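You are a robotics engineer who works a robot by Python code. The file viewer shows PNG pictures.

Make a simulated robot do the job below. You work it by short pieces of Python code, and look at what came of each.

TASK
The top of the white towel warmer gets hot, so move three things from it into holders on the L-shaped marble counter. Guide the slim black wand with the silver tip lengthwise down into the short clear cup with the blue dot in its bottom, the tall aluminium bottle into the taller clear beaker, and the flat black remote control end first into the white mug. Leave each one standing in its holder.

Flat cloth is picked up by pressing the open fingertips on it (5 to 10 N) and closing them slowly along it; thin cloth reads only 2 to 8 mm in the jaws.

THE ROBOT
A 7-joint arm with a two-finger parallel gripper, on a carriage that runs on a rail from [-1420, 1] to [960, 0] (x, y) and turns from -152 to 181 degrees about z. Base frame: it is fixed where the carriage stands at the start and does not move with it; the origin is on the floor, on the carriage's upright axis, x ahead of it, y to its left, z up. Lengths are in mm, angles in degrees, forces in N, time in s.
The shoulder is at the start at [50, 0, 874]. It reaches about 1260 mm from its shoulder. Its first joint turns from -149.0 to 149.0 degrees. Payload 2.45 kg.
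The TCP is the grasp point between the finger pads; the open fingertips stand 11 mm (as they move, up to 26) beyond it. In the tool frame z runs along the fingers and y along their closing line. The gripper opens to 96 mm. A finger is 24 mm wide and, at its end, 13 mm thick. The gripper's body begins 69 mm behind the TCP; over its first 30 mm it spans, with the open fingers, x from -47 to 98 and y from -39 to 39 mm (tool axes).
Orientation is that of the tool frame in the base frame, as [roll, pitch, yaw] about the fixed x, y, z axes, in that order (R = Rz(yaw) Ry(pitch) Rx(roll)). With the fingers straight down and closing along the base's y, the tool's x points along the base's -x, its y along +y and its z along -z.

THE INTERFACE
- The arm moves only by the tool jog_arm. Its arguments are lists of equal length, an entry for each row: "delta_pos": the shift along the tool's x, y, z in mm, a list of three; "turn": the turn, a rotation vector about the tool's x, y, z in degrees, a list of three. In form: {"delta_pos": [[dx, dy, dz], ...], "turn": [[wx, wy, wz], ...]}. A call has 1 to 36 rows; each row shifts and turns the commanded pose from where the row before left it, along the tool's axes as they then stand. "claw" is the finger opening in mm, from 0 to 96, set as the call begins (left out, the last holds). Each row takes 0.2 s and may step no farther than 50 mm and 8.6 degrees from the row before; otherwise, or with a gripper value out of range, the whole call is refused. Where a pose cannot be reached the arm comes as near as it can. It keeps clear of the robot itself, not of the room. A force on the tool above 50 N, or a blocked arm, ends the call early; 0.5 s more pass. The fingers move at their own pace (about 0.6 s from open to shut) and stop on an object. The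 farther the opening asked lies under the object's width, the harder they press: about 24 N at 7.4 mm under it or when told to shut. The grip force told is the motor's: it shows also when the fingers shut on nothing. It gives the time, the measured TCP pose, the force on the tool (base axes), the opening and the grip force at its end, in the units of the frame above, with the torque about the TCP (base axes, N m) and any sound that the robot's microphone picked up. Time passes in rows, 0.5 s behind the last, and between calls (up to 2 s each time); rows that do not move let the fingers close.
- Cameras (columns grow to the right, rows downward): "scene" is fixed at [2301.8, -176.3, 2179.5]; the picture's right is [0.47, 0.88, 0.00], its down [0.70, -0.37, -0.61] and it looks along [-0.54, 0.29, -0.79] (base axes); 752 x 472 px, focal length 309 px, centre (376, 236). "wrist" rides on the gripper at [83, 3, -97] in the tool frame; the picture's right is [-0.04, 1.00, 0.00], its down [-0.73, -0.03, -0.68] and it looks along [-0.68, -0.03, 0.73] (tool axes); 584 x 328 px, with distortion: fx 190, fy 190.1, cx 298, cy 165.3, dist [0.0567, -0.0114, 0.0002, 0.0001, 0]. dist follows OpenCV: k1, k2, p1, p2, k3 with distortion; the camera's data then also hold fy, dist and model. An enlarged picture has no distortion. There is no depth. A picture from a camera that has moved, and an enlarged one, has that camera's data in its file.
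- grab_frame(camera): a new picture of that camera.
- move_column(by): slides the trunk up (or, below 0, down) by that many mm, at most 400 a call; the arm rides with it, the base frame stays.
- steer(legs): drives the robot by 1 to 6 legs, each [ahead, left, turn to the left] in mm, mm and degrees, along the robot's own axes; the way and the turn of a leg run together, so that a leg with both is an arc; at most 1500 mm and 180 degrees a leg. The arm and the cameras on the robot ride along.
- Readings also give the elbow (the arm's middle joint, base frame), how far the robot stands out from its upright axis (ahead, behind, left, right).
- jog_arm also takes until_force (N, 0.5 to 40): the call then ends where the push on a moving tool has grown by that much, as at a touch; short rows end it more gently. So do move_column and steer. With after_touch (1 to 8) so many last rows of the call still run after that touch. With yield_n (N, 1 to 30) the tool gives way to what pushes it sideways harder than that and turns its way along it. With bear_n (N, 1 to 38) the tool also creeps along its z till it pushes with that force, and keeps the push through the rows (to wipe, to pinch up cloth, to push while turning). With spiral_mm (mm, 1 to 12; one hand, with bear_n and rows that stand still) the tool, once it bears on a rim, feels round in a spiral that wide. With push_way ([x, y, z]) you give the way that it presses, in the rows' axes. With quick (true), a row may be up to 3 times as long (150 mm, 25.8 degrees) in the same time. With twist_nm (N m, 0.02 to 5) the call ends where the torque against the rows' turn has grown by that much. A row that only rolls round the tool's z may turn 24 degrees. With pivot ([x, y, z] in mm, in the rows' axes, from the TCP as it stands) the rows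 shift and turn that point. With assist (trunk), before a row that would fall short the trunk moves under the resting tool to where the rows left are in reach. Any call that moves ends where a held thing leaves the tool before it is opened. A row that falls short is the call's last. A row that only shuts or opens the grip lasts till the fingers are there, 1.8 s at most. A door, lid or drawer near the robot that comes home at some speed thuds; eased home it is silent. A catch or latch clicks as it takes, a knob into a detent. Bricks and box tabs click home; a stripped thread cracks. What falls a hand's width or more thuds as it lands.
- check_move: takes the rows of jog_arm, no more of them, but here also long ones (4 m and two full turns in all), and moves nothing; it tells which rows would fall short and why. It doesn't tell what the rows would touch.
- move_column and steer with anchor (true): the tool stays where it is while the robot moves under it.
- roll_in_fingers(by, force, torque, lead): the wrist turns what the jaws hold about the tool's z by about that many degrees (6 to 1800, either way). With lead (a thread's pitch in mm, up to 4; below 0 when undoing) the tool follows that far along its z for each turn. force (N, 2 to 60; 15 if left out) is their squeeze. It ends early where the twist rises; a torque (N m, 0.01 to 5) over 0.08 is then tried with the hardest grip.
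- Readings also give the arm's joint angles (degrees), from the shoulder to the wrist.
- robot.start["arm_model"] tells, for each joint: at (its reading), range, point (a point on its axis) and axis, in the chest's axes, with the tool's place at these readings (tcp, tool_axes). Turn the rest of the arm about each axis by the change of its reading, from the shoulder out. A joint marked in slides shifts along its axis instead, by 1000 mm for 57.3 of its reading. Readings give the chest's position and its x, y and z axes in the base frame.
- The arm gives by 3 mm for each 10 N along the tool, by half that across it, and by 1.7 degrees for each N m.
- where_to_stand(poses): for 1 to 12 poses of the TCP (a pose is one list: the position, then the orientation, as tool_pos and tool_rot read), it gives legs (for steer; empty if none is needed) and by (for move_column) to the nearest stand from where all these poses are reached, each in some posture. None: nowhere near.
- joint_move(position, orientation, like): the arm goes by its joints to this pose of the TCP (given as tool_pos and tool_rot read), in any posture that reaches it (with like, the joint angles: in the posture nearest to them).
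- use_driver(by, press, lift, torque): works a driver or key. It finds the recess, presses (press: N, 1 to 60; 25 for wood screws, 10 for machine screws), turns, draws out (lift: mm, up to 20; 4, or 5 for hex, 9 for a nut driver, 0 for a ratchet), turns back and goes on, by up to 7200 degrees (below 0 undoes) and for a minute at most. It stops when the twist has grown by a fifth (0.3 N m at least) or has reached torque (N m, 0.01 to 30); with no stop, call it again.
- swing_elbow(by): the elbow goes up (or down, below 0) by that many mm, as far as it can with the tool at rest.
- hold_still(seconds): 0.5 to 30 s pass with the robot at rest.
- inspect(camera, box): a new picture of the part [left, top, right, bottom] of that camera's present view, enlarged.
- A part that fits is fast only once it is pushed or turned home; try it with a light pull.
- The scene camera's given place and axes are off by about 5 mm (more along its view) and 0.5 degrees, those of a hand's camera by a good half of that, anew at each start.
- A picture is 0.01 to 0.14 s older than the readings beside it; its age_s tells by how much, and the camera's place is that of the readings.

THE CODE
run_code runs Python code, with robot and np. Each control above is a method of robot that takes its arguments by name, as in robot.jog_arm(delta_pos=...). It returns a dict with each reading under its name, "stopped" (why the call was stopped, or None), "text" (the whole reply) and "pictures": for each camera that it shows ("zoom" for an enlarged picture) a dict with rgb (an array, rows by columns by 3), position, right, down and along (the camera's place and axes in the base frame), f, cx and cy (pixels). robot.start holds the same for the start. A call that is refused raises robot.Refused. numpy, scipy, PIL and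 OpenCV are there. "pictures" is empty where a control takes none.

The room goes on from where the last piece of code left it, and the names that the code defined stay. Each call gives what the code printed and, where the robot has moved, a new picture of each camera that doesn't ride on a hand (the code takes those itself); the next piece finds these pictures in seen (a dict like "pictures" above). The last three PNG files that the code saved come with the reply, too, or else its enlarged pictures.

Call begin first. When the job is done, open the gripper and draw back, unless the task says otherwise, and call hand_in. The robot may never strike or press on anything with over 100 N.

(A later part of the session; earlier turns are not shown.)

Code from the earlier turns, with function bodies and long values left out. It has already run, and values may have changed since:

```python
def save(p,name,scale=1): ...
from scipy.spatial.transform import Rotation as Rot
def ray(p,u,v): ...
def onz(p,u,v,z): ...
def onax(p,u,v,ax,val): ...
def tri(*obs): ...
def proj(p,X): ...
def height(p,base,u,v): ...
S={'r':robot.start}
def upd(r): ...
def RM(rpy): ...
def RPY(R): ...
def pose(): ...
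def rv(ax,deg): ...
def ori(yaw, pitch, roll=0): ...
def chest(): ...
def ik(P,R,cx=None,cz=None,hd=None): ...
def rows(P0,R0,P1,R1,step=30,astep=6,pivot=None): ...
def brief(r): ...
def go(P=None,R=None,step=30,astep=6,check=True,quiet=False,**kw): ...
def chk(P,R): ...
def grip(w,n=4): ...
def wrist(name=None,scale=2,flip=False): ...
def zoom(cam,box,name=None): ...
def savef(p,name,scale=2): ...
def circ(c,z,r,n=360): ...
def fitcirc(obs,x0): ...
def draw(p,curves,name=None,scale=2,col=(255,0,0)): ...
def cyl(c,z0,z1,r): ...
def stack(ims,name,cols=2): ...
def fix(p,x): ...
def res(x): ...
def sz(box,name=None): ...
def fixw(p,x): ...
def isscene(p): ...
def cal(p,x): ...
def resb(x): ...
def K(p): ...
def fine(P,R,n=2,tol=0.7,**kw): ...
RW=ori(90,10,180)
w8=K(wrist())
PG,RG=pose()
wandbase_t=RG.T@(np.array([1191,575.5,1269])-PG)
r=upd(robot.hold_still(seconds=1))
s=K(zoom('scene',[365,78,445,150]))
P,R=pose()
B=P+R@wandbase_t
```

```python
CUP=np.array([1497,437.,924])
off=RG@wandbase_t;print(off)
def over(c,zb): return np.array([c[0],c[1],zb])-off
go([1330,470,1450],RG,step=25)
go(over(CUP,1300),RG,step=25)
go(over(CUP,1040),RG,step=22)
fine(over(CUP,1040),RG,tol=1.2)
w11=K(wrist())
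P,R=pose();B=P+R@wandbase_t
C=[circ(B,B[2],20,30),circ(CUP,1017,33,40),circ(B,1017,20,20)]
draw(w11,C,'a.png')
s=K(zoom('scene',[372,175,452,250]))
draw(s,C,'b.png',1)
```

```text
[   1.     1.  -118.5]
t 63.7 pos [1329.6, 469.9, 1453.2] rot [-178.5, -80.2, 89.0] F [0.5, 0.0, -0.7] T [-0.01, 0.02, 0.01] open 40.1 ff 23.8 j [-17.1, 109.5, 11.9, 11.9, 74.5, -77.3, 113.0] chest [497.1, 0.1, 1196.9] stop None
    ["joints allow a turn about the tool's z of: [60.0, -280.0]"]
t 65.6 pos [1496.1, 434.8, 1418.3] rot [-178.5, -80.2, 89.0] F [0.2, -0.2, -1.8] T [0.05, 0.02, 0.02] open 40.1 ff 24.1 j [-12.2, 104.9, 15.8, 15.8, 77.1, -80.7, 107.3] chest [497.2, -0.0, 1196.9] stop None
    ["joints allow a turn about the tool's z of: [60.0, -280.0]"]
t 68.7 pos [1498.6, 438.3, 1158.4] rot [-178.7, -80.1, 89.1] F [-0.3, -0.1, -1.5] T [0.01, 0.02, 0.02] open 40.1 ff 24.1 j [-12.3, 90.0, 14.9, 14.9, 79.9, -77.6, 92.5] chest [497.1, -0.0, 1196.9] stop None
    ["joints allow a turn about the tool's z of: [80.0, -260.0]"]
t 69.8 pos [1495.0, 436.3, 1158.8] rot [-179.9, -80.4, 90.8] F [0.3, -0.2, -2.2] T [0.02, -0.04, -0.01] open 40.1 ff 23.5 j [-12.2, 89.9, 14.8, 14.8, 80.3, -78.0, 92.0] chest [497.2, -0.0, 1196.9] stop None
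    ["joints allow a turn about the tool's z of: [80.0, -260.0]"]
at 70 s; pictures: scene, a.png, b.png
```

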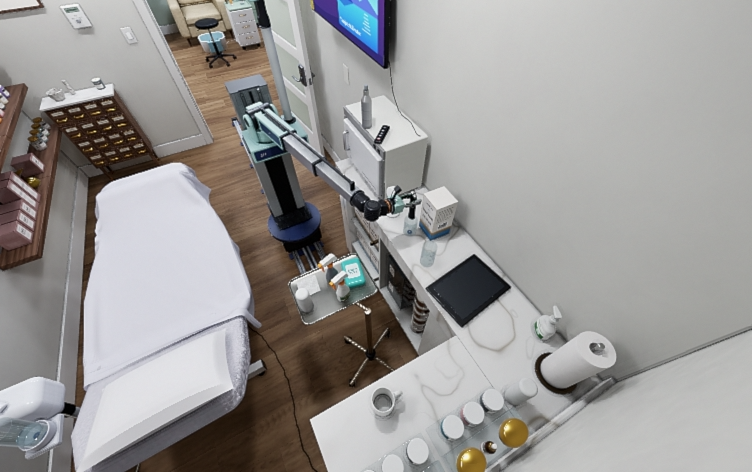

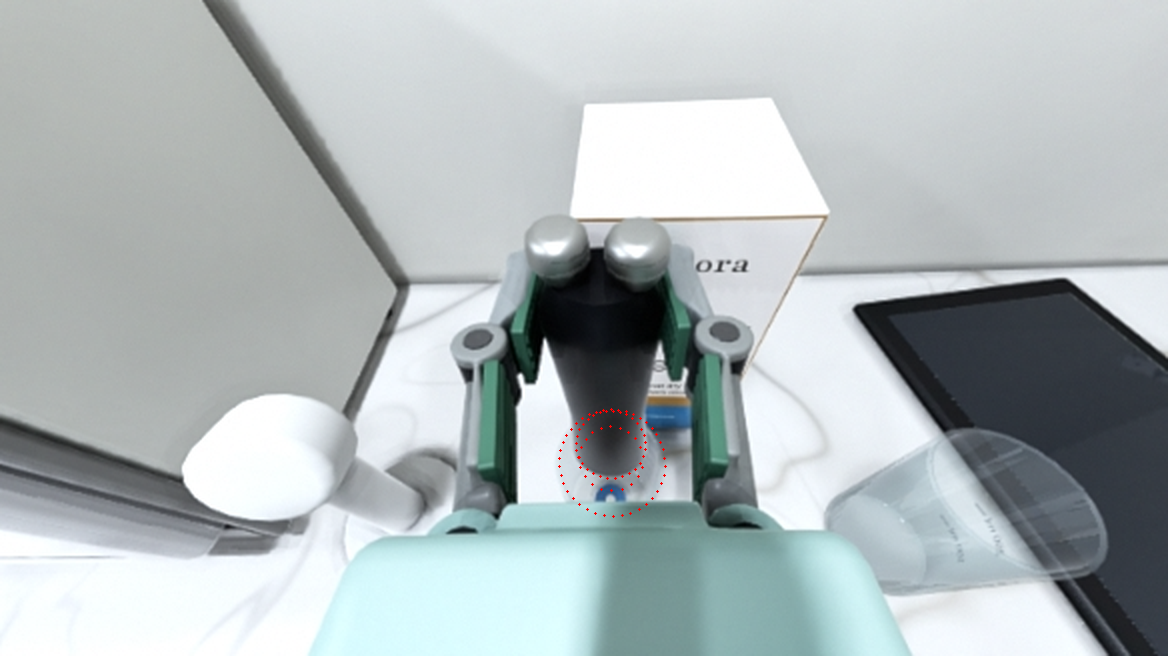

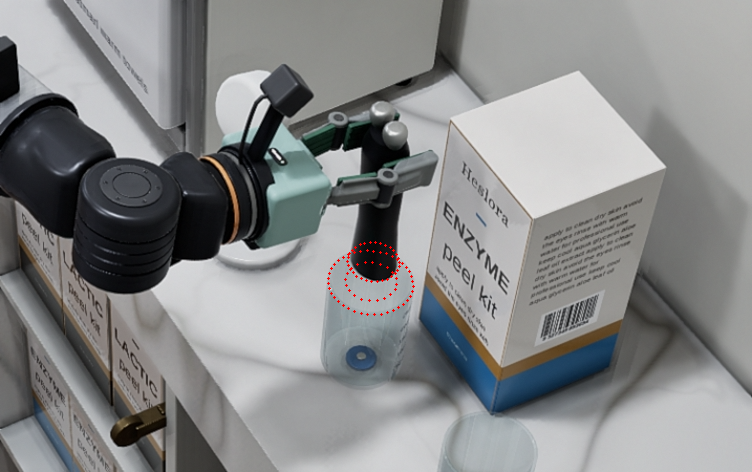

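```python
r=go(over(CUP,940),RG,step=5,until_force=3)
if not r['stopped']:
    r=go(over(CUP,917),RG,step=1,until_force=2)
r=upd(robot.hold_still(seconds=1));brief(r)
P,R=pose();B=P+R@wandbase_t;print('base',B)
w12=K(wrist('a.png'))
s=K(zoom('scene',[372,185,452,250],'b.png'))
```

```text
t 74.5 pos [1496.3, 435.6, 1059.6] rot [-178.9, -80.4, 89.6] F [-0.4, 0.1, -1.6] T [0.01, 0.01, -0.01] open 40.1 ff 23.6 j [-12.2, 84.2, 15.0, 15.0, 81.4, -76.8, 86.4] chest [497.2, -0.0, 1196.9] stop None
    ["joints allow a turn about the tool's z of: [80.0, -250.0]"]
t 79.6 pos [1496.1, 436.5, 1040.7] rot [-179.2, -80.3, 89.8] F [0.3, 0.7, 0.6] T [-0.02, -0.03, 0.0] open 40.1 ff 24.1 j [-12.2, 83.0, 15.0, 15.0, 81.6, -76.6, 85.2] chest [497.0, -0.1, 1196.8] stop stopped in row 23: the force on the tool changed by as much as was asked; the commanded pose now lies on the row's line, as far along as the tool got
    ["joints allow a turn about the tool's z of: [80.0, -250.0]", "stopped in row 23: the force on the tool changed by as much as was asked; the commanded pose now lies on the row's line, as far along as the tool got"]
t 80.6 pos [1494.7, 436.9, 1040.0] rot [-178.4, -80.2, 89.1] F [-0.5, -0.6, -0.7] T [-0.09, 0.04, 0.0] open 40.1 ff 23.7 j [-12.3, 83.1, 15.1, 15.1, 81.5, -76.6, 85.4] chest [497.0, -0.1, 1196.9] stop None
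    ['mean force: [0.07, 0.02, 0.28]']
base [1495.7  437.9  921.5]
at 81 s; pictures: scene, a.png, b.png
```

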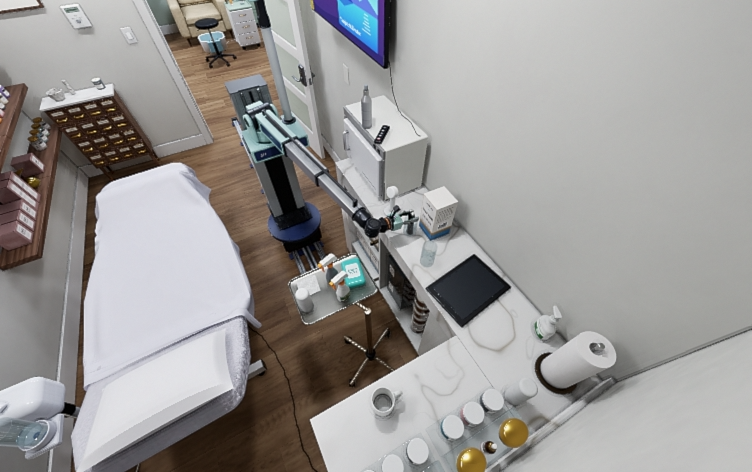

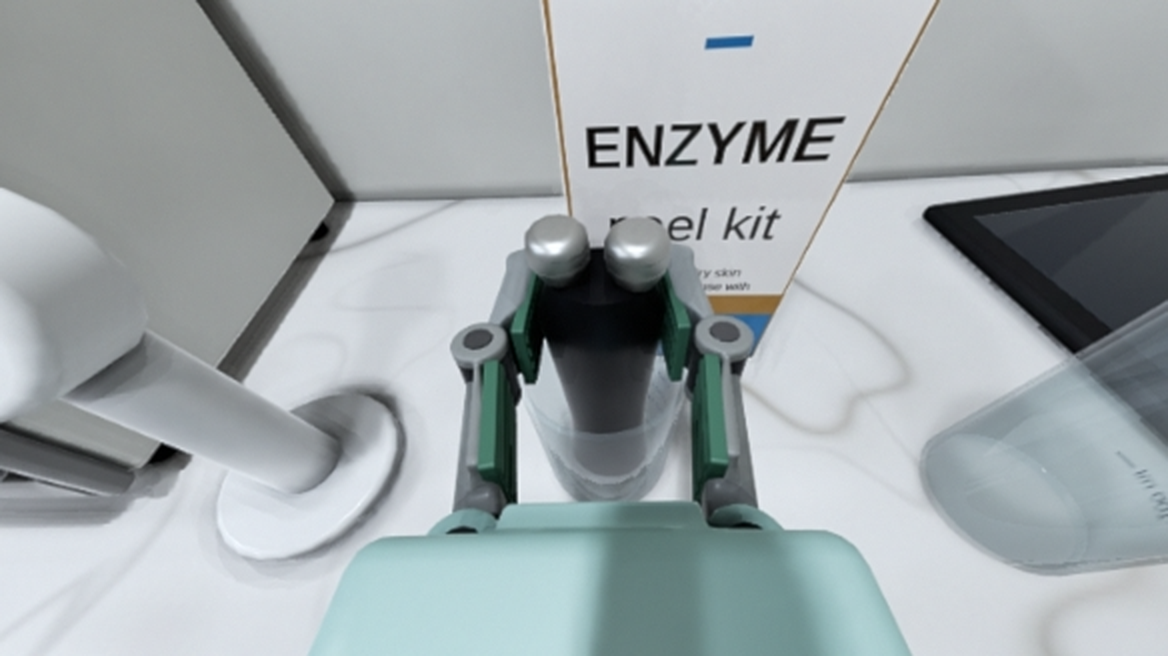

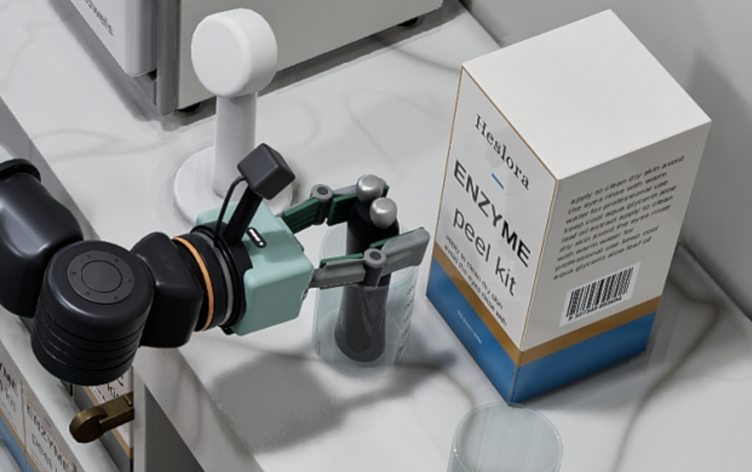

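```python
grip(46,4)
grip(75,4)
P,R=pose()
go(P+[0,-30,8],R,step=8)
go(P+[0,-120,60],R,step=20)
w13=K(wrist('a.png'))
s=K(zoom('scene',[372,185,452,250],'b.png'))
```

```text
t 82.0 pos [1494.7, 436.9, 1040.1] rot [-178.4, -80.2, 89.1] F [0.4, 0.2, -0.5] T [0.02, 0.0, 0.0] open 46.0 ff 0.1 j [-12.3, 83.1, 15.1, 15.1, 81.5, -76.6, 85.4] chest [497.0, -0.1, 1196.9] stop None
    ['mean force: [0.03, 0.0, 0.23]', "joints allow a turn about the tool's z of: [80.0, -250.0]"]
t 83.4 pos [1494.7, 436.9, 1040.0] rot [-178.4, -80.2, 89.1] F [-0.7, 0.0, 0.5] T [-0.04, -0.01, 0.0] open 75.4 ff 0.1 j [-12.3, 83.1, 15.1, 15.1, 81.5, -76.6, 85.4] chest [497.0, -0.1, 1196.9] stop None
    ['mean force: [-0.12, -0.09, -0.05]', "joints allow a turn about the tool's z of: [80.0, -250.0]"]
t 84.7 pos [1495.0, 407.8, 1050.6] rot [-178.4, -80.2, 89.1] F [0.1, 0.6, -0.3] T [-0.02, 0.01, 0.0] open 75.4 ff 0.0 j [-10.6, 83.6, 14.8, 14.8, 81.2, -78.3, 85.7] chest [497.0, -0.1, 1196.9] stop None
    ["joints allow a turn about the tool's z of: [80.0, -250.0]"]
t 86.5 pos [1494.6, 316.7, 1098.5] rot [-178.4, -80.2, 89.1] F [0.5, -0.1, -0.1] T [0.0, -0.03, 0.0] open 75.4 ff 0.1 j [-5.3, 86.4, 14.3, 14.3, 80.5, -84.0, 87.6] chest [497.0, -0.1, 1196.9] stop None
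    ["joints allow a turn about the tool's z of: [80.0, -260.0]"]
at 86 s; pictures: scene, a.png, b.png
```

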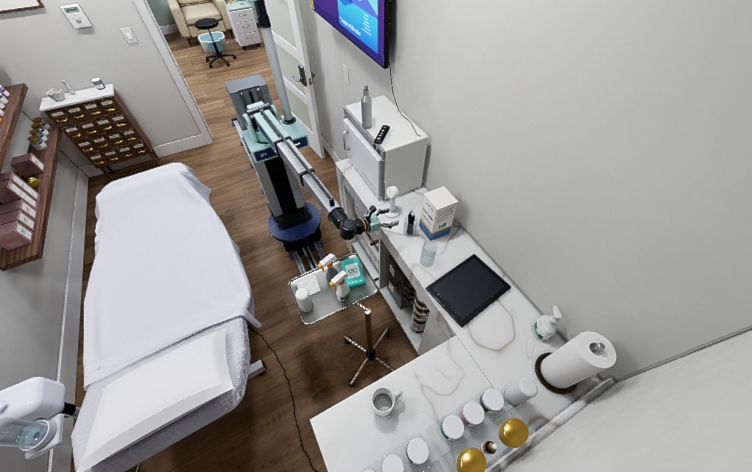

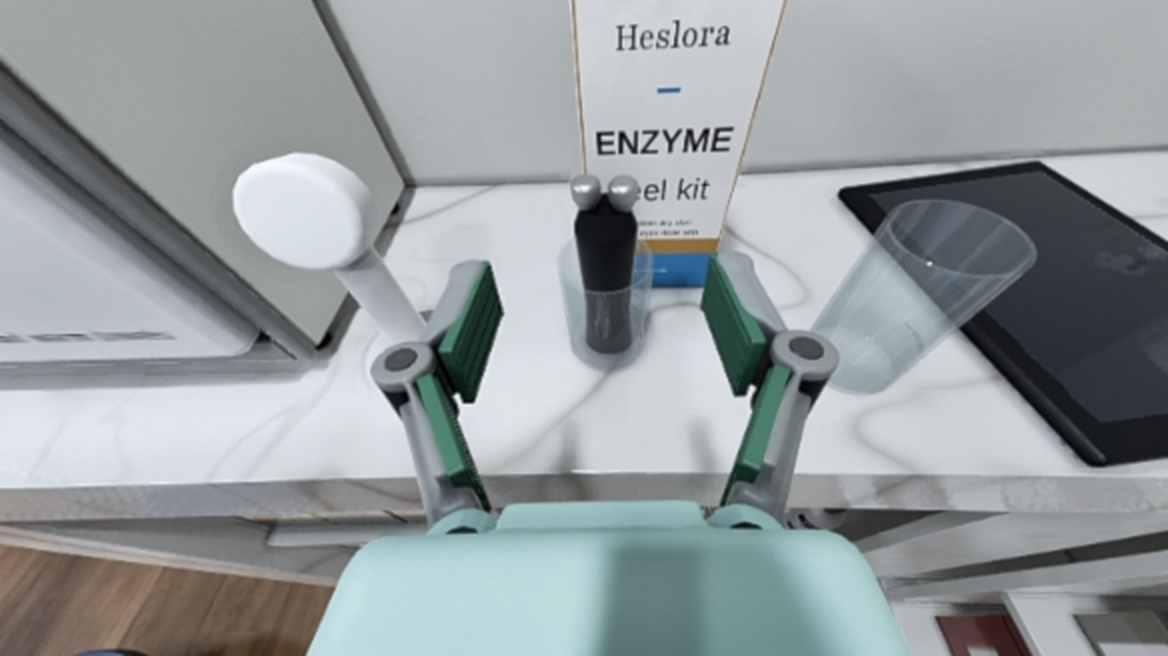

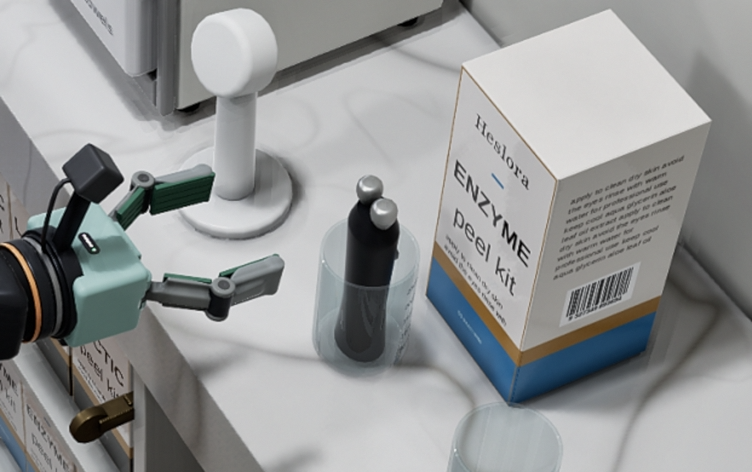

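```python
RB=ori(90,15,180)
print(ik([1027,340,1448],RB),ik([1027,442,1448],RB))
go([1450,290,1300],RB)
go([1300,300,1450],RB)
go([1027,350,1449],RB)
fine([1027,350,1449],RB,n=1,tol=1.2)
w14=K(wrist())
BT=np.array([1027.5,442.])
C=[circ(BT,1269,25.5,30),circ(BT,1405,25.5,30),circ(BT,1434,12.5,20),circ(BT,1458,12.5,20),circ(BT,1480,8.5,20)]
draw(w14,C,'a.png')
bz=K(zoom('wrist',[230,60,370,240]))
draw(bz,C,'b.png')
```

```text
{'W': array([1027. ,  130.7, 1504.1]), 'j1': np.float64(-14.3), 'el': np.float64(31.7), 'L': 585, 'w1': array([ 69.3, -85.5, 124.5]), 'w2': array([-110.7,   85.5,  -55.5])} {'W': array([1027. ,  232.7, 1504.1]), 'j1': np.float64(-24.9), 'el': np.float64(30.0), 'L': 615, 'w1': array([ 63.5, -76.4, 126.6]), 'w2': array([-116.5,   76.4,  -53.4])}
t 88.5 pos [1450.7, 290.0, 1299.9] rot [179.8, -74.8, 90.5] F [0.0, -0.4, -0.3] T [-0.01, 0.0, -0.01] open 75.4 ff 0.1 j [-4.2, 100.0, 13.3, 13.3, 74.2, -87.9, 100.9] chest [497.0, -0.1, 1196.9] stop None
    ["joints allow a turn about the tool's z of: [70.0, -270.0]"]
t 90.7 pos [1300.3, 301.9, 1450.4] rot [179.6, -74.7, 89.8] F [-0.4, -0.7, -0.4] T [-0.06, 0.01, -0.01] open 75.4 ff 0.1 j [-6.1, 112.3, 10.3, 10.3, 73.0, -89.1, 113.3] chest [497.0, -0.1, 1196.9] stop None
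    ["joints allow a turn about the tool's z of: [50.0, -280.0]"]
t 93.2 pos [1026.2, 348.9, 1453.3] rot [180.0, -75.3, 90.2] F [0.2, -1.2, 0.1] T [0.01, 0.02, 0.0] open 75.4 ff 0.1 j [-15.2, 121.9, 3.7, 3.7, 69.1, -84.8, 124.9] chest [497.1, -0.1, 1196.9] stop None
    ["joints allow a turn about the tool's z of: [40.0, -290.0]"]
t 93.9 pos [1026.4, 349.0, 1447.6] rot [-179.8, -75.4, 90.2] F [-0.8, 0.2, -0.4] T [-0.01, 0.03, -0.02] open 75.4 ff 0.0 j [-15.2, 121.4, 3.6, 3.6, 69.3, -84.6, 124.4] chest [497.0, -0.1, 1196.9] stop None
    ["joints allow a turn about the tool's z of: [40.0, -290.0]"]
at 94 s; pictures: scene, a.png, b.png
```

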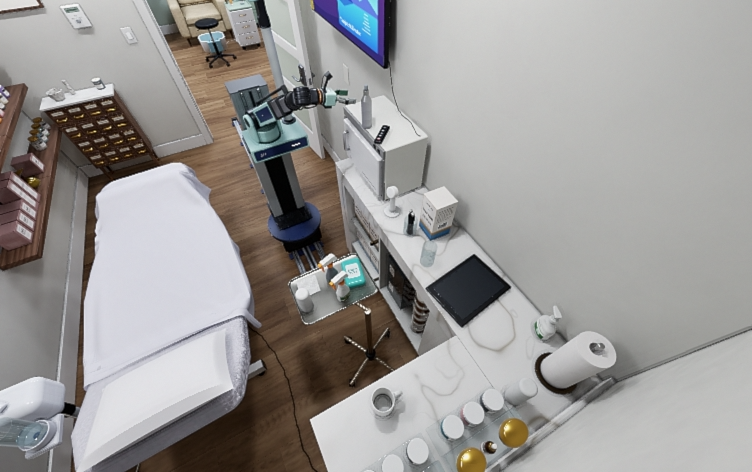

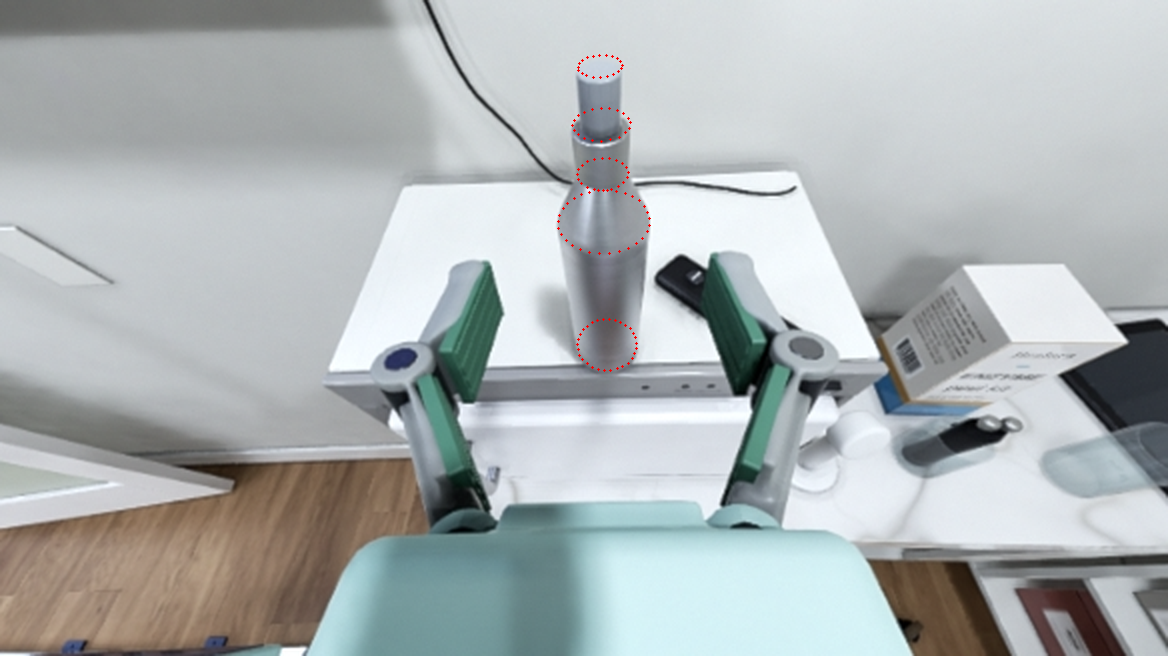

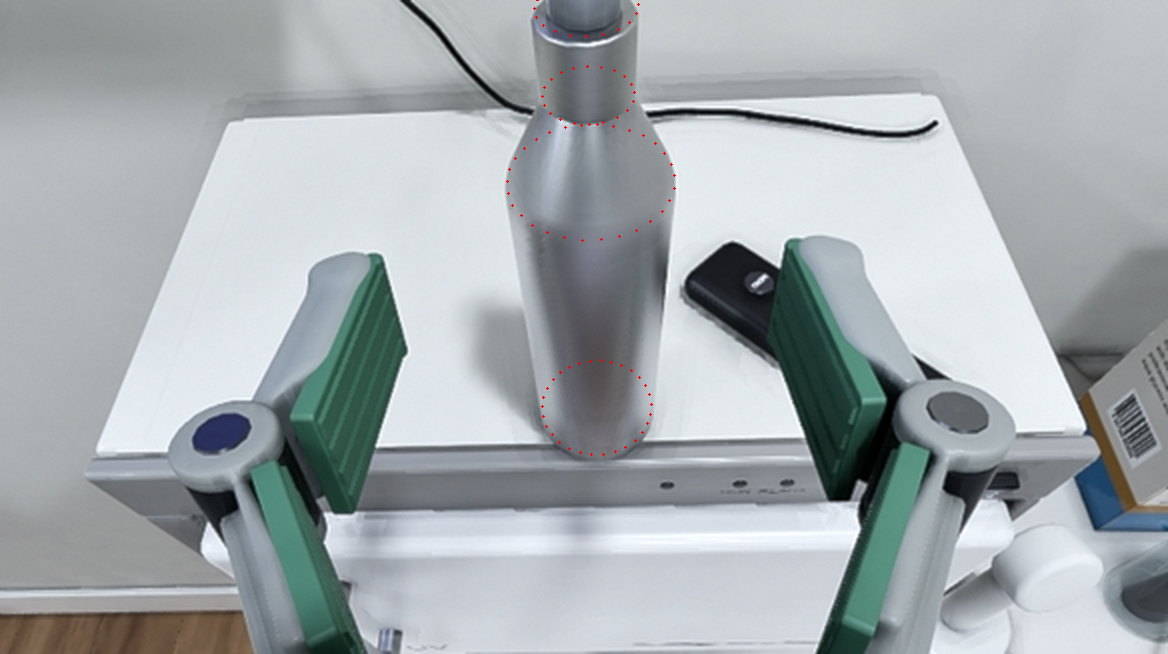

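```python
BT=np.array([1027,441.])
go([1027,441,1447.5],RB,step=12)
fine([1027,441,1447.5],RB,n=2,tol=1.3)
grip(40)
w15=K(wrist('a.png'))
s=K(zoom('scene',[335,70,405,135],'b.png'))
```

```text
t 96.0 pos [1027.7, 440.5, 1444.9] rot [179.5, -74.6, 90.4] F [0.3, 0.2, 0.2] T [0.02, 0.02, -0.03] open 75.4 ff 0.0 j [-24.8, 119.8, 4.4, 4.4, 63.1, -76.4, 126.5] chest [497.0, -0.2, 1196.9] stop None
    ["joints allow a turn about the tool's z of: [40.0, -300.0]"]
t 96.7 pos [1026.6, 441.9, 1447.0] rot [-179.0, -74.8, 89.0] F [0.3, -0.4, 0.1] T [-0.01, -0.02, 0.01] open 75.4 ff 0.1 j [-24.9, 119.9, 4.5, 4.5, 63.3, -76.4, 126.9] chest [497.0, -0.1, 1196.9] stop None
    ["joints allow a turn about the tool's z of: [40.0, -300.0]"]
t 98.1 pos [1026.8, 441.8, 1447.3] rot [-178.9, -74.8, 89.0] F [-0.6, -0.3, -0.4] T [-0.01, 0.01, 0.0] open 40.3 ff 0.0 j [-24.9, 119.9, 4.5, 4.5, 63.3, -76.4, 126.9] chest [497.0, -0.1, 1196.9] stop None
    ['mean force: [-0.14, 0.13, 0.27]', "joints allow a turn about the tool's z of: [40.0, -300.0]"]
at 98 s; pictures: scene, a.png, b.png
```

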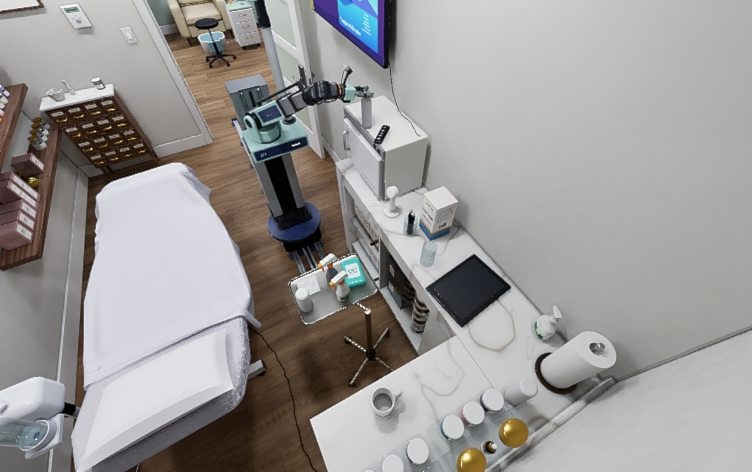

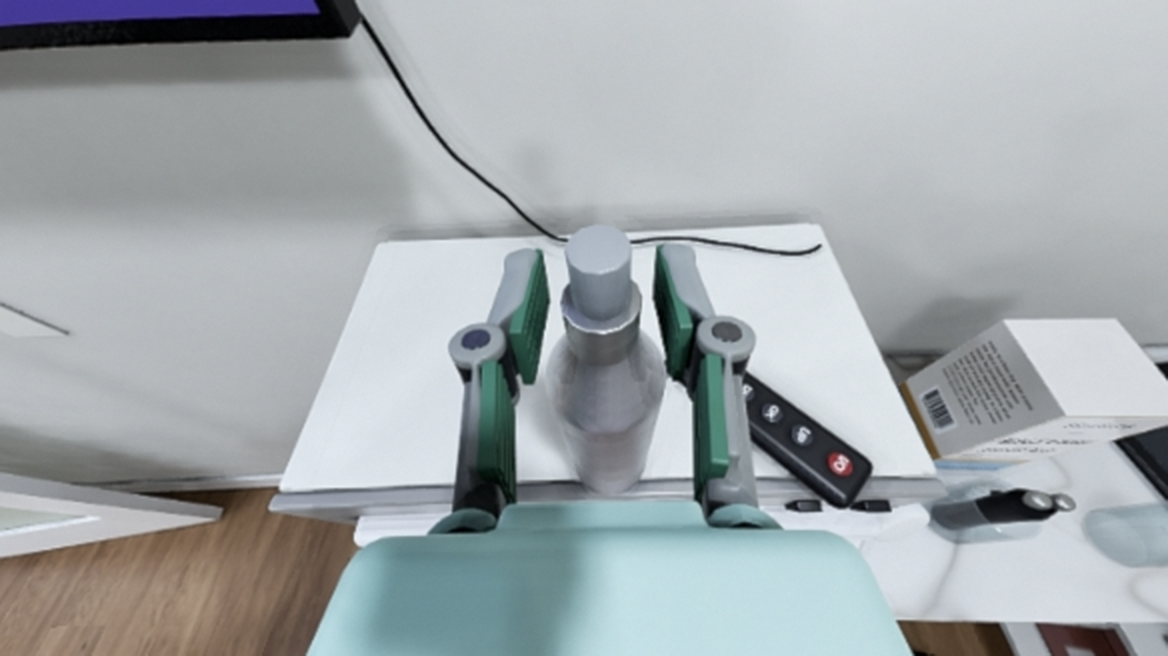

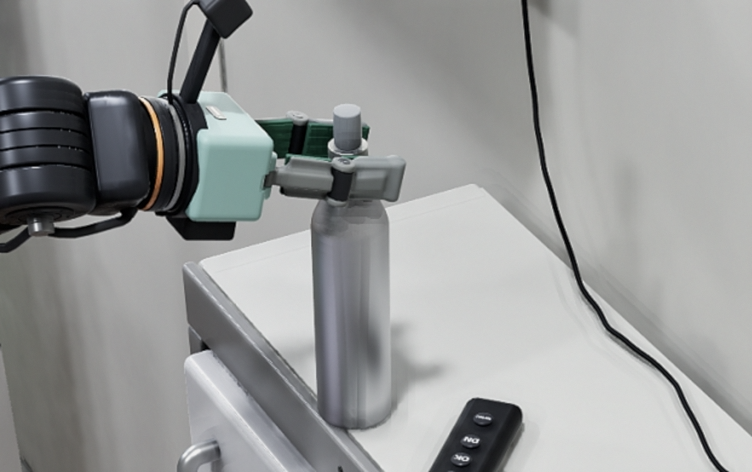

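```python
grip(30,3)
r=grip(10,5)
PG,RG=pose()
base_t=RG.T@(np.array([1027,441,1269])-PG); up_t=RG.T@np.array([0,0,1.])
go(PG+[0,0,12],RG,step=4)
go(PG+[0,0,45],RG,step=10)
r=upd(robot.hold_still(seconds=1));brief(r)
def botmodel():
    P,R=pose();B=P+R@base_t;u=R@up_t
    return [circ(B+u*h,(B+u*h)[2],r_,30) for h,r_ in [(0,25.5),(136,25.5),(211,8.5)]]
w16=K(wrist()); draw(w16,botmodel(),'a.png')
s=K(zoom('scene',[335,65,405,135])); draw(s,botmodel(),'b.png',1)
```

```text
t 99.3 pos [1026.8, 441.8, 1447.3] rot [-178.9, -74.8, 89.0] F [0.1, 0.0, 0.2] T [0.01, -0.01, -0.06] open 29.9 ff 0.0 j [-24.9, 119.9, 4.5, 4.5, 63.3, -76.4, 126.9] chest [497.0, -0.1, 1196.9] stop None
    ['mean force: [-0.12, 0.0, -0.1]', "joints allow a turn about the tool's z of: [40.0, -300.0]"]
t 100.9 pos [1026.8, 441.8, 1447.4] rot [-178.9, -74.8, 89.0] F [-0.7, -0.4, 1.2] T [-0.03, 0.03, -0.02] open 24.7 ff 24.1 j [-24.9, 119.9, 4.5, 4.5, 63.3, -76.4, 126.9] chest [497.0, -0.1, 1196.9] stop None
    ['mean force: [0.15, -0.07, 0.43]', "joints allow a turn about the tool's z of: [40.0, -300.0]"]
t 102.0 pos [1027.5, 442.7, 1458.7] rot [-179.0, -75.0, 88.8] F [0.1, -0.4, -0.9] T [0.01, 0.05, -0.03] open 25.9 ff 0.0 j [-24.9, 120.9, 4.6, 4.6, 63.1, -76.8, 127.8] chest [497.0, -0.1, 1196.9] stop None
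    ["joints allow a turn about the tool's z of: [40.0, -300.0]"]
t 103.5 pos [1026.3, 442.4, 1492.0] rot [-178.9, -74.8, 88.8] F [-0.8, 0.4, -2.5] T [0.01, -0.01, 0.02] open 24.7 ff 23.6 j [-24.8, 123.5, 5.1, 5.1, 62.6, -78.1, 130.2] chest [497.1, -0.0, 1196.9] stop None
    ["joints allow a turn about the tool's z of: [40.0, -300.0]"]
t 104.5 pos [1026.2, 442.4, 1492.1] rot [-179.0, -74.9, 88.8] F [-0.2, 0.7, -3.3] T [0.02, 0.01, -0.01] open 24.7 ff 24.0 j [-24.8, 123.5, 5.1, 5.1, 62.6, -78.0, 130.2] chest [497.1, -0.0, 1196.9] stop None
    ['mean force: [-0.22, 0.14, -2.48]']
at 105 s; pictures: scene, a.png, b.png
```

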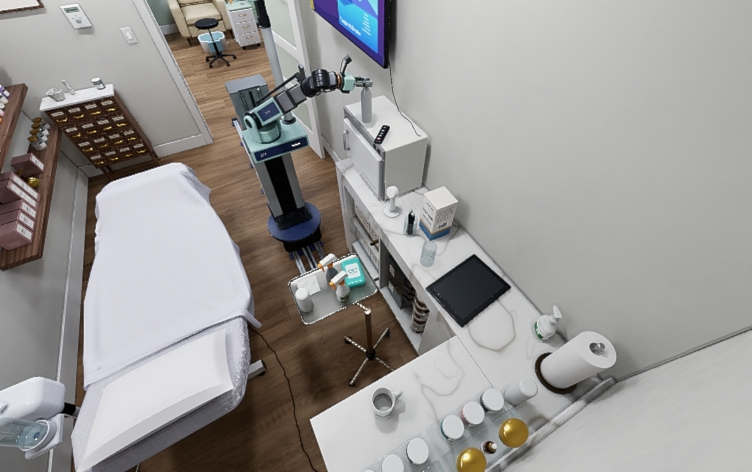

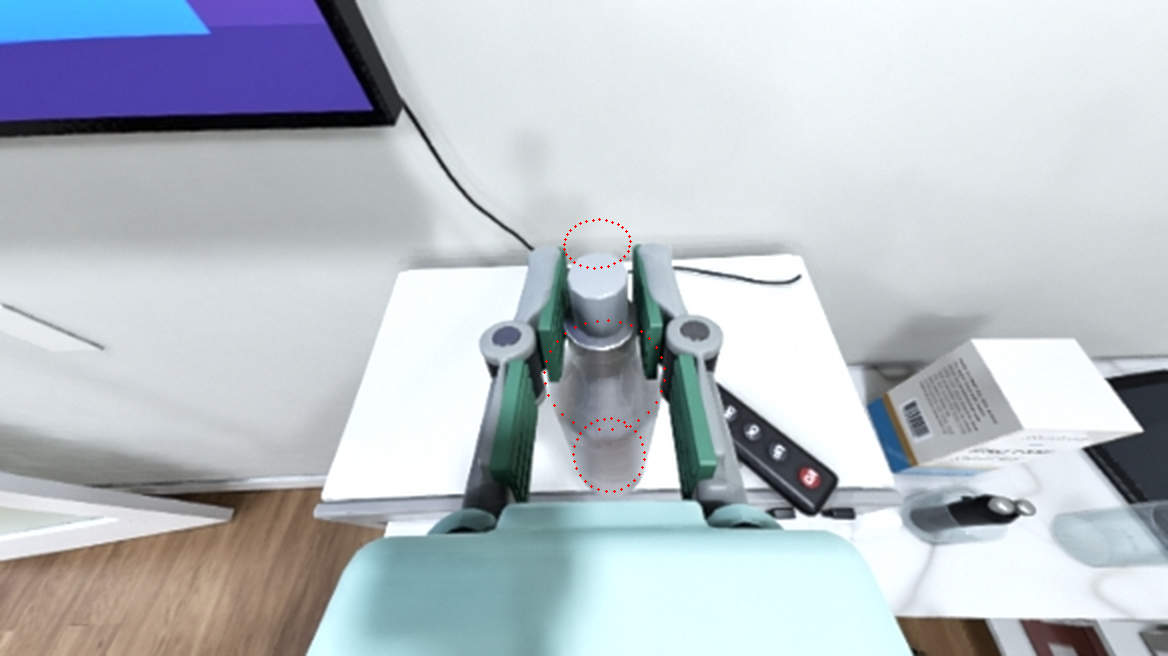

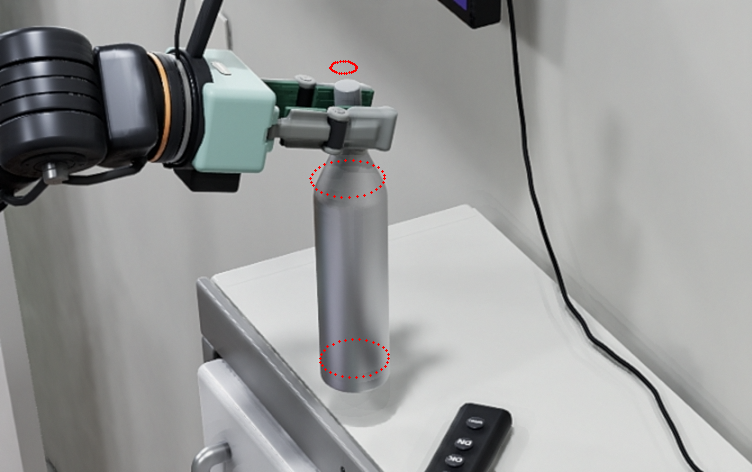

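```python
r=go(PG+[0,0,22],RG,step=3,until_force=2.5)
if not r['stopped']:
    r=go(PG+[0,0,2],RG,step=1,until_force=2.5)
r=upd(robot.hold_still(seconds=1));brief(r)
w16=K(wrist('a.png'))
s=K(zoom('scene',[335,70,405,135],'b.png'))
```

```text
t 106.6 pos [1028.3, 441.5, 1469.7] rot [-178.7, -74.9, 89.1] F [-0.4, 0.9, -1.6] T [-0.01, -0.01, 0.02] open 24.7 ff 23.4 j [-24.7, 121.7, 4.8, 4.8, 63.4, -77.7, 128.3] chest [497.1, -0.0, 1196.9] stop None
    ["joints allow a turn about the tool's z of: [40.0, -300.0]"]
t 110.0 pos [1026.8, 440.8, 1458.8] rot [-178.7, -75.0, 89.1] F [0.5, -0.1, 0.1] T [0.0, 0.02, -0.01] open 24.7 ff 24.0 j [-24.8, 120.8, 4.7, 4.7, 63.5, -77.3, 127.6] chest [497.0, -0.1, 1196.8] stop stopped in row 15: the force on the tool changed by as much as was asked; the commanded pose now lies on the row's line, as far along as the tool got
    ["joints allow a turn about the tool's z of: [40.0, -300.0]", "stopped in row 15: the force on the tool changed by as much as was asked; the commanded pose now lies on the row's line, as far along as the tool got"]
t 111.0 pos [1026.8, 440.8, 1458.8] rot [-178.7, -75.0, 89.1] F [-0.7, -0.9, -1.0] T [0.02, 0.06, -0.03] open 24.7 ff 23.9 j [-24.8, 120.8, 4.7, 4.7, 63.5, -77.3, 127.6] chest [497.0, -0.1, 1196.9] stop None
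    ['mean force: [-0.01, -0.01, 0.2]']
at 111 s; pictures: scene, a.png, b.png
```

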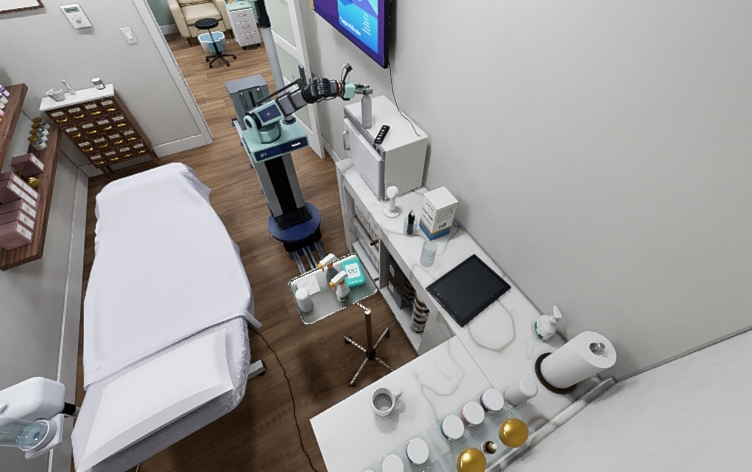

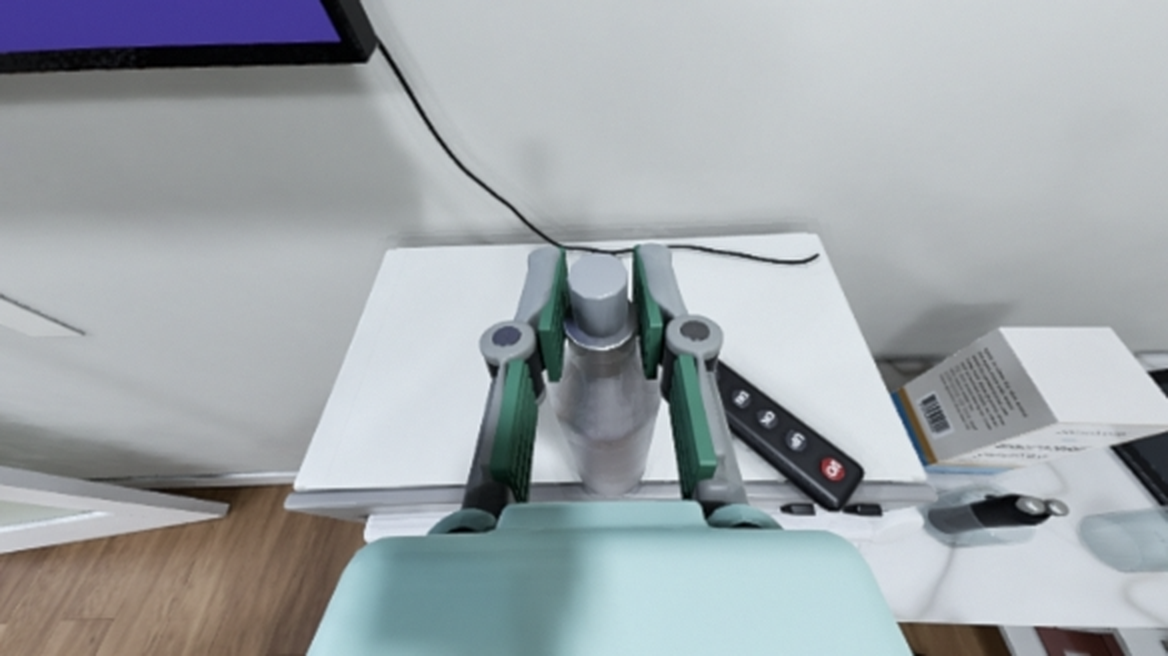

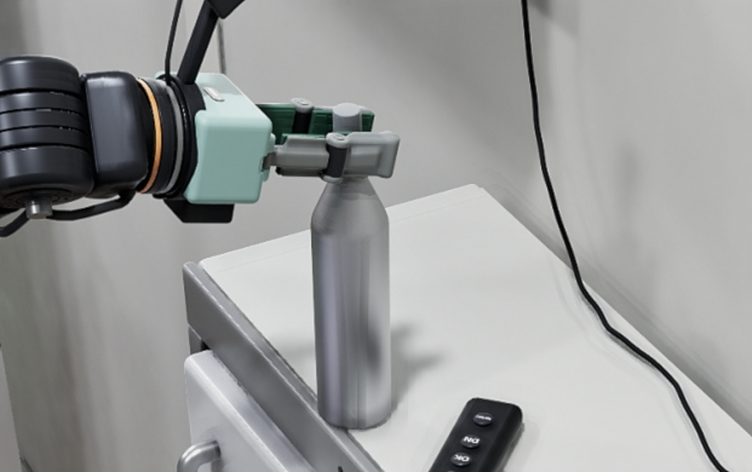

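```python
grip(32,4)
grip(42,3)
go([1027,441,1447.5],RB,step=4)
fine([1027,441,1447.5],RB,n=1,tol=1.3)
grip(30,3)
r=grip(0,6)
r=upd(robot.hold_still(seconds=1));brief(r)
PG,RG=pose()
base_t=RG.T@(np.array([1027,441,1269])-PG); up_t=RG.T@np.array([0,0,1.])
go(PG+[0,0,8],RG,step=2)
r=upd(robot.hold_still(seconds=1.5));brief(r)
w16=K(wrist()); draw(w16,botmodel(),'a.png')
s=K(zoom('scene',[335,65,405,135])); draw(s,botmodel(),'b.png',1)
```

```text
t 112.2 pos [1026.8, 440.8, 1458.8] rot [-178.7, -75.0, 89.1] F [-0.3, -0.1, -0.5] T [-0.01, 0.0, 0.01] open 32.0 ff 0.0 j [-24.7, 120.8, 4.7, 4.7, 63.5, -77.3, 127.6] chest [497.0, -0.1, 1196.9] stop None
    ['mean force: [0.07, -0.14, 0.03]', "joints allow a turn about the tool's z of: [40.0, -300.0]"]
t 113.2 pos [1026.8, 440.8, 1458.8] rot [-178.7, -75.0, 89.1] F [-0.9, -0.3, 0.0] T [-0.01, -0.01, 0.01] open 42.1 ff 0.1 j [-24.8, 120.8, 4.7, 4.7, 63.5, -77.3, 127.6] chest [497.0, -0.1, 1196.9] stop None
    ['mean force: [0.12, -0.06, -0.05]', "joints allow a turn about the tool's z of: [40.0, -300.0]"]
t 114.3 pos [1027.8, 441.2, 1449.0] rot [179.6, -74.7, 90.2] F [-0.3, 0.4, -1.1] T [0.01, 0.0, 0.03] open 42.1 ff 0.1 j [-24.9, 120.2, 4.5, 4.5, 63.0, -76.6, 126.9] chest [497.0, -0.1, 1196.9] stop None
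    ["joints allow a turn about the tool's z of: [40.0, -300.0]"]
t 114.9 pos [1025.4, 440.4, 1447.7] rot [179.4, -74.6, 90.1] F [-0.9, -0.3, -0.2] T [0.01, 0.03, 0.0] open 42.1 ff 0.1 j [-24.9, 120.1, 4.4, 4.4, 63.0, -76.5, 126.8] chest [496.9, -0.1, 1196.9] stop None
    ["joints allow a turn about the tool's z of: [40.0, -290.0]"]
t 116.1 pos [1025.3, 440.5, 1447.5] rot [179.2, -75.0, 91.0] F [0.1, -0.5, 0.2] T [0.0, 0.01, 0.0] open 29.9 ff 0.0 j [-24.8, 120.0, 4.4, 4.4, 63.5, -76.6, 126.3] chest [497.0, -0.1, 1196.9] stop None
    ['mean force: [-0.03, 0.09, 0.03]', "joints allow a turn about the tool's z of: [40.0, -290.0]"]
t 117.7 pos [1025.3, 440.4, 1447.6] rot [179.2, -75.0, 91.0] F [-0.9, -0.3, 1.1] T [0.0, 0.03, 0.02] open 24.8 ff 24.1 j [-24.8, 120.0, 4.4, 4.4, 63.6, -76.6, 126.3] chest [497.0, -0.1, 1196.9] stop None
    ['mean force: [-0.07, -0.06, 0.28]', "joints allow a turn about the tool's z of: [40.0, -290.0]"]
t 118.7 pos [1025.3, 440.4, 1447.6] rot [179.2, -75.0, 91.0] F [0.4, -0.4, 0.6] T [0.02, 0.02, 0.03] open 24.8 ff 23.7 j [-24.8, 120.0, 4.4, 4.4, 63.6, -76.6, 126.3] chest [497.0, -0.1, 1196.9] stop None
    ['mean force: [0.06, -0.15, 0.34]']
t 119.9 pos [1026.6, 442.7, 1453.2] rot [179.1, -74.9, 91.1] F [0.2, 0.5, -2.4] T [0.03, 0.01, 0.0] open 24.8 ff 23.9 j [-24.9, 120.4, 4.5, 4.5, 63.4, -76.7, 126.8] chest [497.1, -0.0, 1196.9] stop None
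    ["joints allow a turn about the tool's z of: [40.0, -300.0]"]
t 121.4 pos [1027.0, 441.3, 1454.4] rot [179.2, -75.0, 91.0] F [0.0, -0.6, -1.8] T [0.01, -0.01, 0.03] open 24.8 ff 24.6 j [-24.8, 120.5, 4.5, 4.5, 63.4, -76.8, 126.8] chest [497.1, -0.0, 1196.9] stop None
    ['mean force: [-0.24, 0.13, -2.29]']
at 121 s; pictures: scene, a.png, b.png
```

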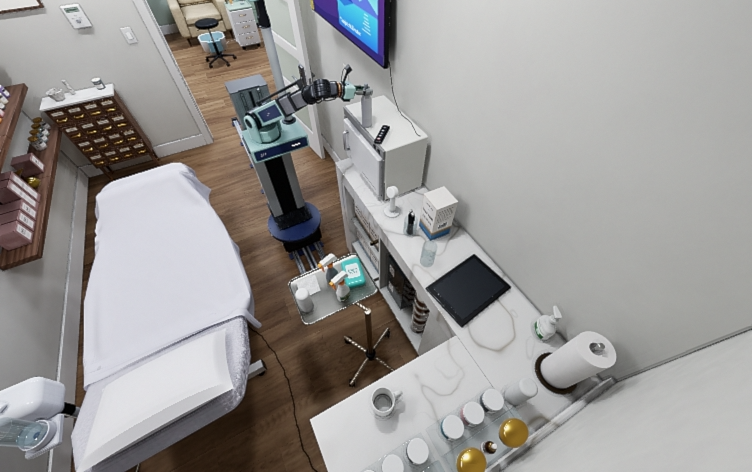

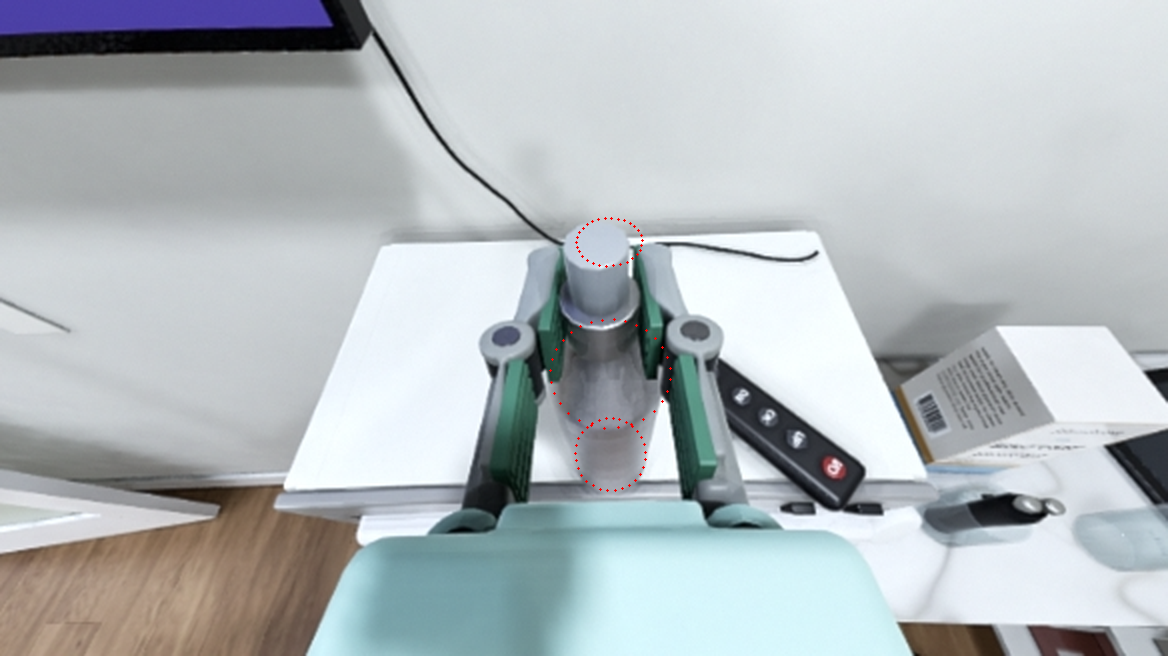

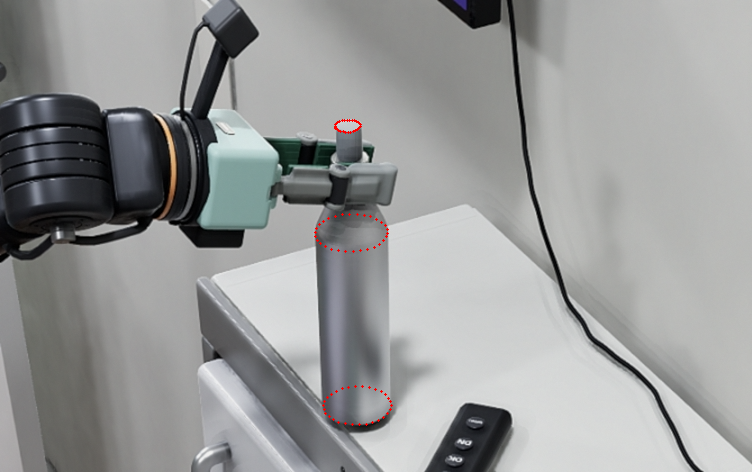

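```python
print(base_t,up_t)
base_t[1]=0; up_t[1]=0; up_t/=np.linalg.norm(up_t)
go([1027,441,1495],RB,step=8)
r=upd(robot.hold_still(seconds=2));brief(r)
assert r['finger_force']>20 and abs(r['opening']-24.8)<0.5
go([1350,420,1495],RB,step=18)
r=upd(robot.steer(legs=[[200,0,0]])); brief(r)
assert r['finger_force']>20
BK=np.array([1692.3,411.,922])
off=RB@base_t;print(off,RB@up_t)
go(over(BK,1250),RB,step=18)
go(over(BK,1075),RB,step=15)
fine(over(BK,1075),RB,tol=1.2)
w17=K(wrist()); C=botmodel()+[circ(BK,1049,33,40)]; draw(w17,C,'a.png')
s=K(zoom('scene',[390,185,480,275])); draw(s,C,'b.png',1)
```

```text
[-172.4    1.1   46.8] [ 1.   0.  -0.3]
t 123.1 pos [1027.5, 439.7, 1495.6] rot [-179.0, -75.2, 89.3] F [0.0, 0.5, -1.9] T [-0.04, 0.01, -0.03] open 24.8 ff 24.3 j [-24.7, 123.6, 5.2, 5.2, 63.1, -78.3, 130.0] chest [497.1, -0.0, 1196.9] stop None
    ["joints allow a turn about the tool's z of: [40.0, -300.0]"]
t 125.1 pos [1027.6, 439.8, 1495.8] rot [-179.1, -75.2, 89.3] F [-0.2, -0.6, -2.8] T [-0.04, 0.02, 0.01] open 24.8 ff 24.2 j [-24.7, 123.6, 5.2, 5.2, 63.1, -78.3, 130.0] chest [497.1, -0.0, 1196.9] stop None
    ['mean force: [0.13, -0.08, -2.26]']
t 129.3 pos [1347.3, 420.3, 1493.5] rot [179.2, -75.0, 90.5] F [0.6, 0.0, -3.0] T [0.0, -0.03, -0.01] open 24.8 ff 23.9 j [-13.8, 113.2, 12.6, 12.6, 70.1, -82.7, 116.2] chest [497.1, -0.0, 1196.9] stop None
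    ["joints allow a turn about the tool's z of: [50.0, -280.0]"]
t 131.3 pos [1539.8, 421.0, 1495.0] rot [179.2, -74.9, 90.6] F [-1.3, -0.1, -2.1] T [-0.01, -0.01, -0.03] open 24.8 ff 23.9 j [-13.8, 113.2, 12.6, 12.6, 70.1, -82.8, 116.3] chest [689.4, -1.2, 1195.7] stop None
[   0.     0.6 -178.6] [-0.  0.  1.]
t 133.8 pos [1694.7, 411.8, 1427.8] rot [179.2, -74.9, 90.6] F [-0.4, 0.0, -2.6] T [0.0, -0.01, -0.01] open 24.8 ff 24.1 j [-10.9, 106.5, 15.9, 15.9, 72.0, -83.1, 108.9] chest [689.9, -1.1, 1195.8] stop None
    ["joints allow a turn about the tool's z of: [60.0, -280.0]"]
t 136.7 pos [1690.2, 409.2, 1255.5] rot [-179.1, -75.2, 89.1] F [0.1, 0.3, -1.5] T [0.0, -0.02, 0.03] open 24.8 ff 23.6 j [-10.8, 96.7, 14.8, 14.8, 73.7, -80.3, 99.8] chest [689.9, -1.1, 1195.8] stop None
    ["joints allow a turn about the tool's z of: [70.0, -270.0]"]
t 138.8 pos [1693.3, 410.2, 1253.9] rot [179.3, -74.9, 90.9] F [0.1, 0.2, -2.7] T [0.0, -0.03, -0.01] open 24.8 ff 24.0 j [-10.9, 96.7, 14.9, 14.9, 73.5, -80.5, 99.4] chest [689.9, -1.1, 1195.8] stop None
    ["joints allow a turn about the tool's z of: [70.0, -270.0]"]
at 139 s; pictures: scene, a.png, b.png
```

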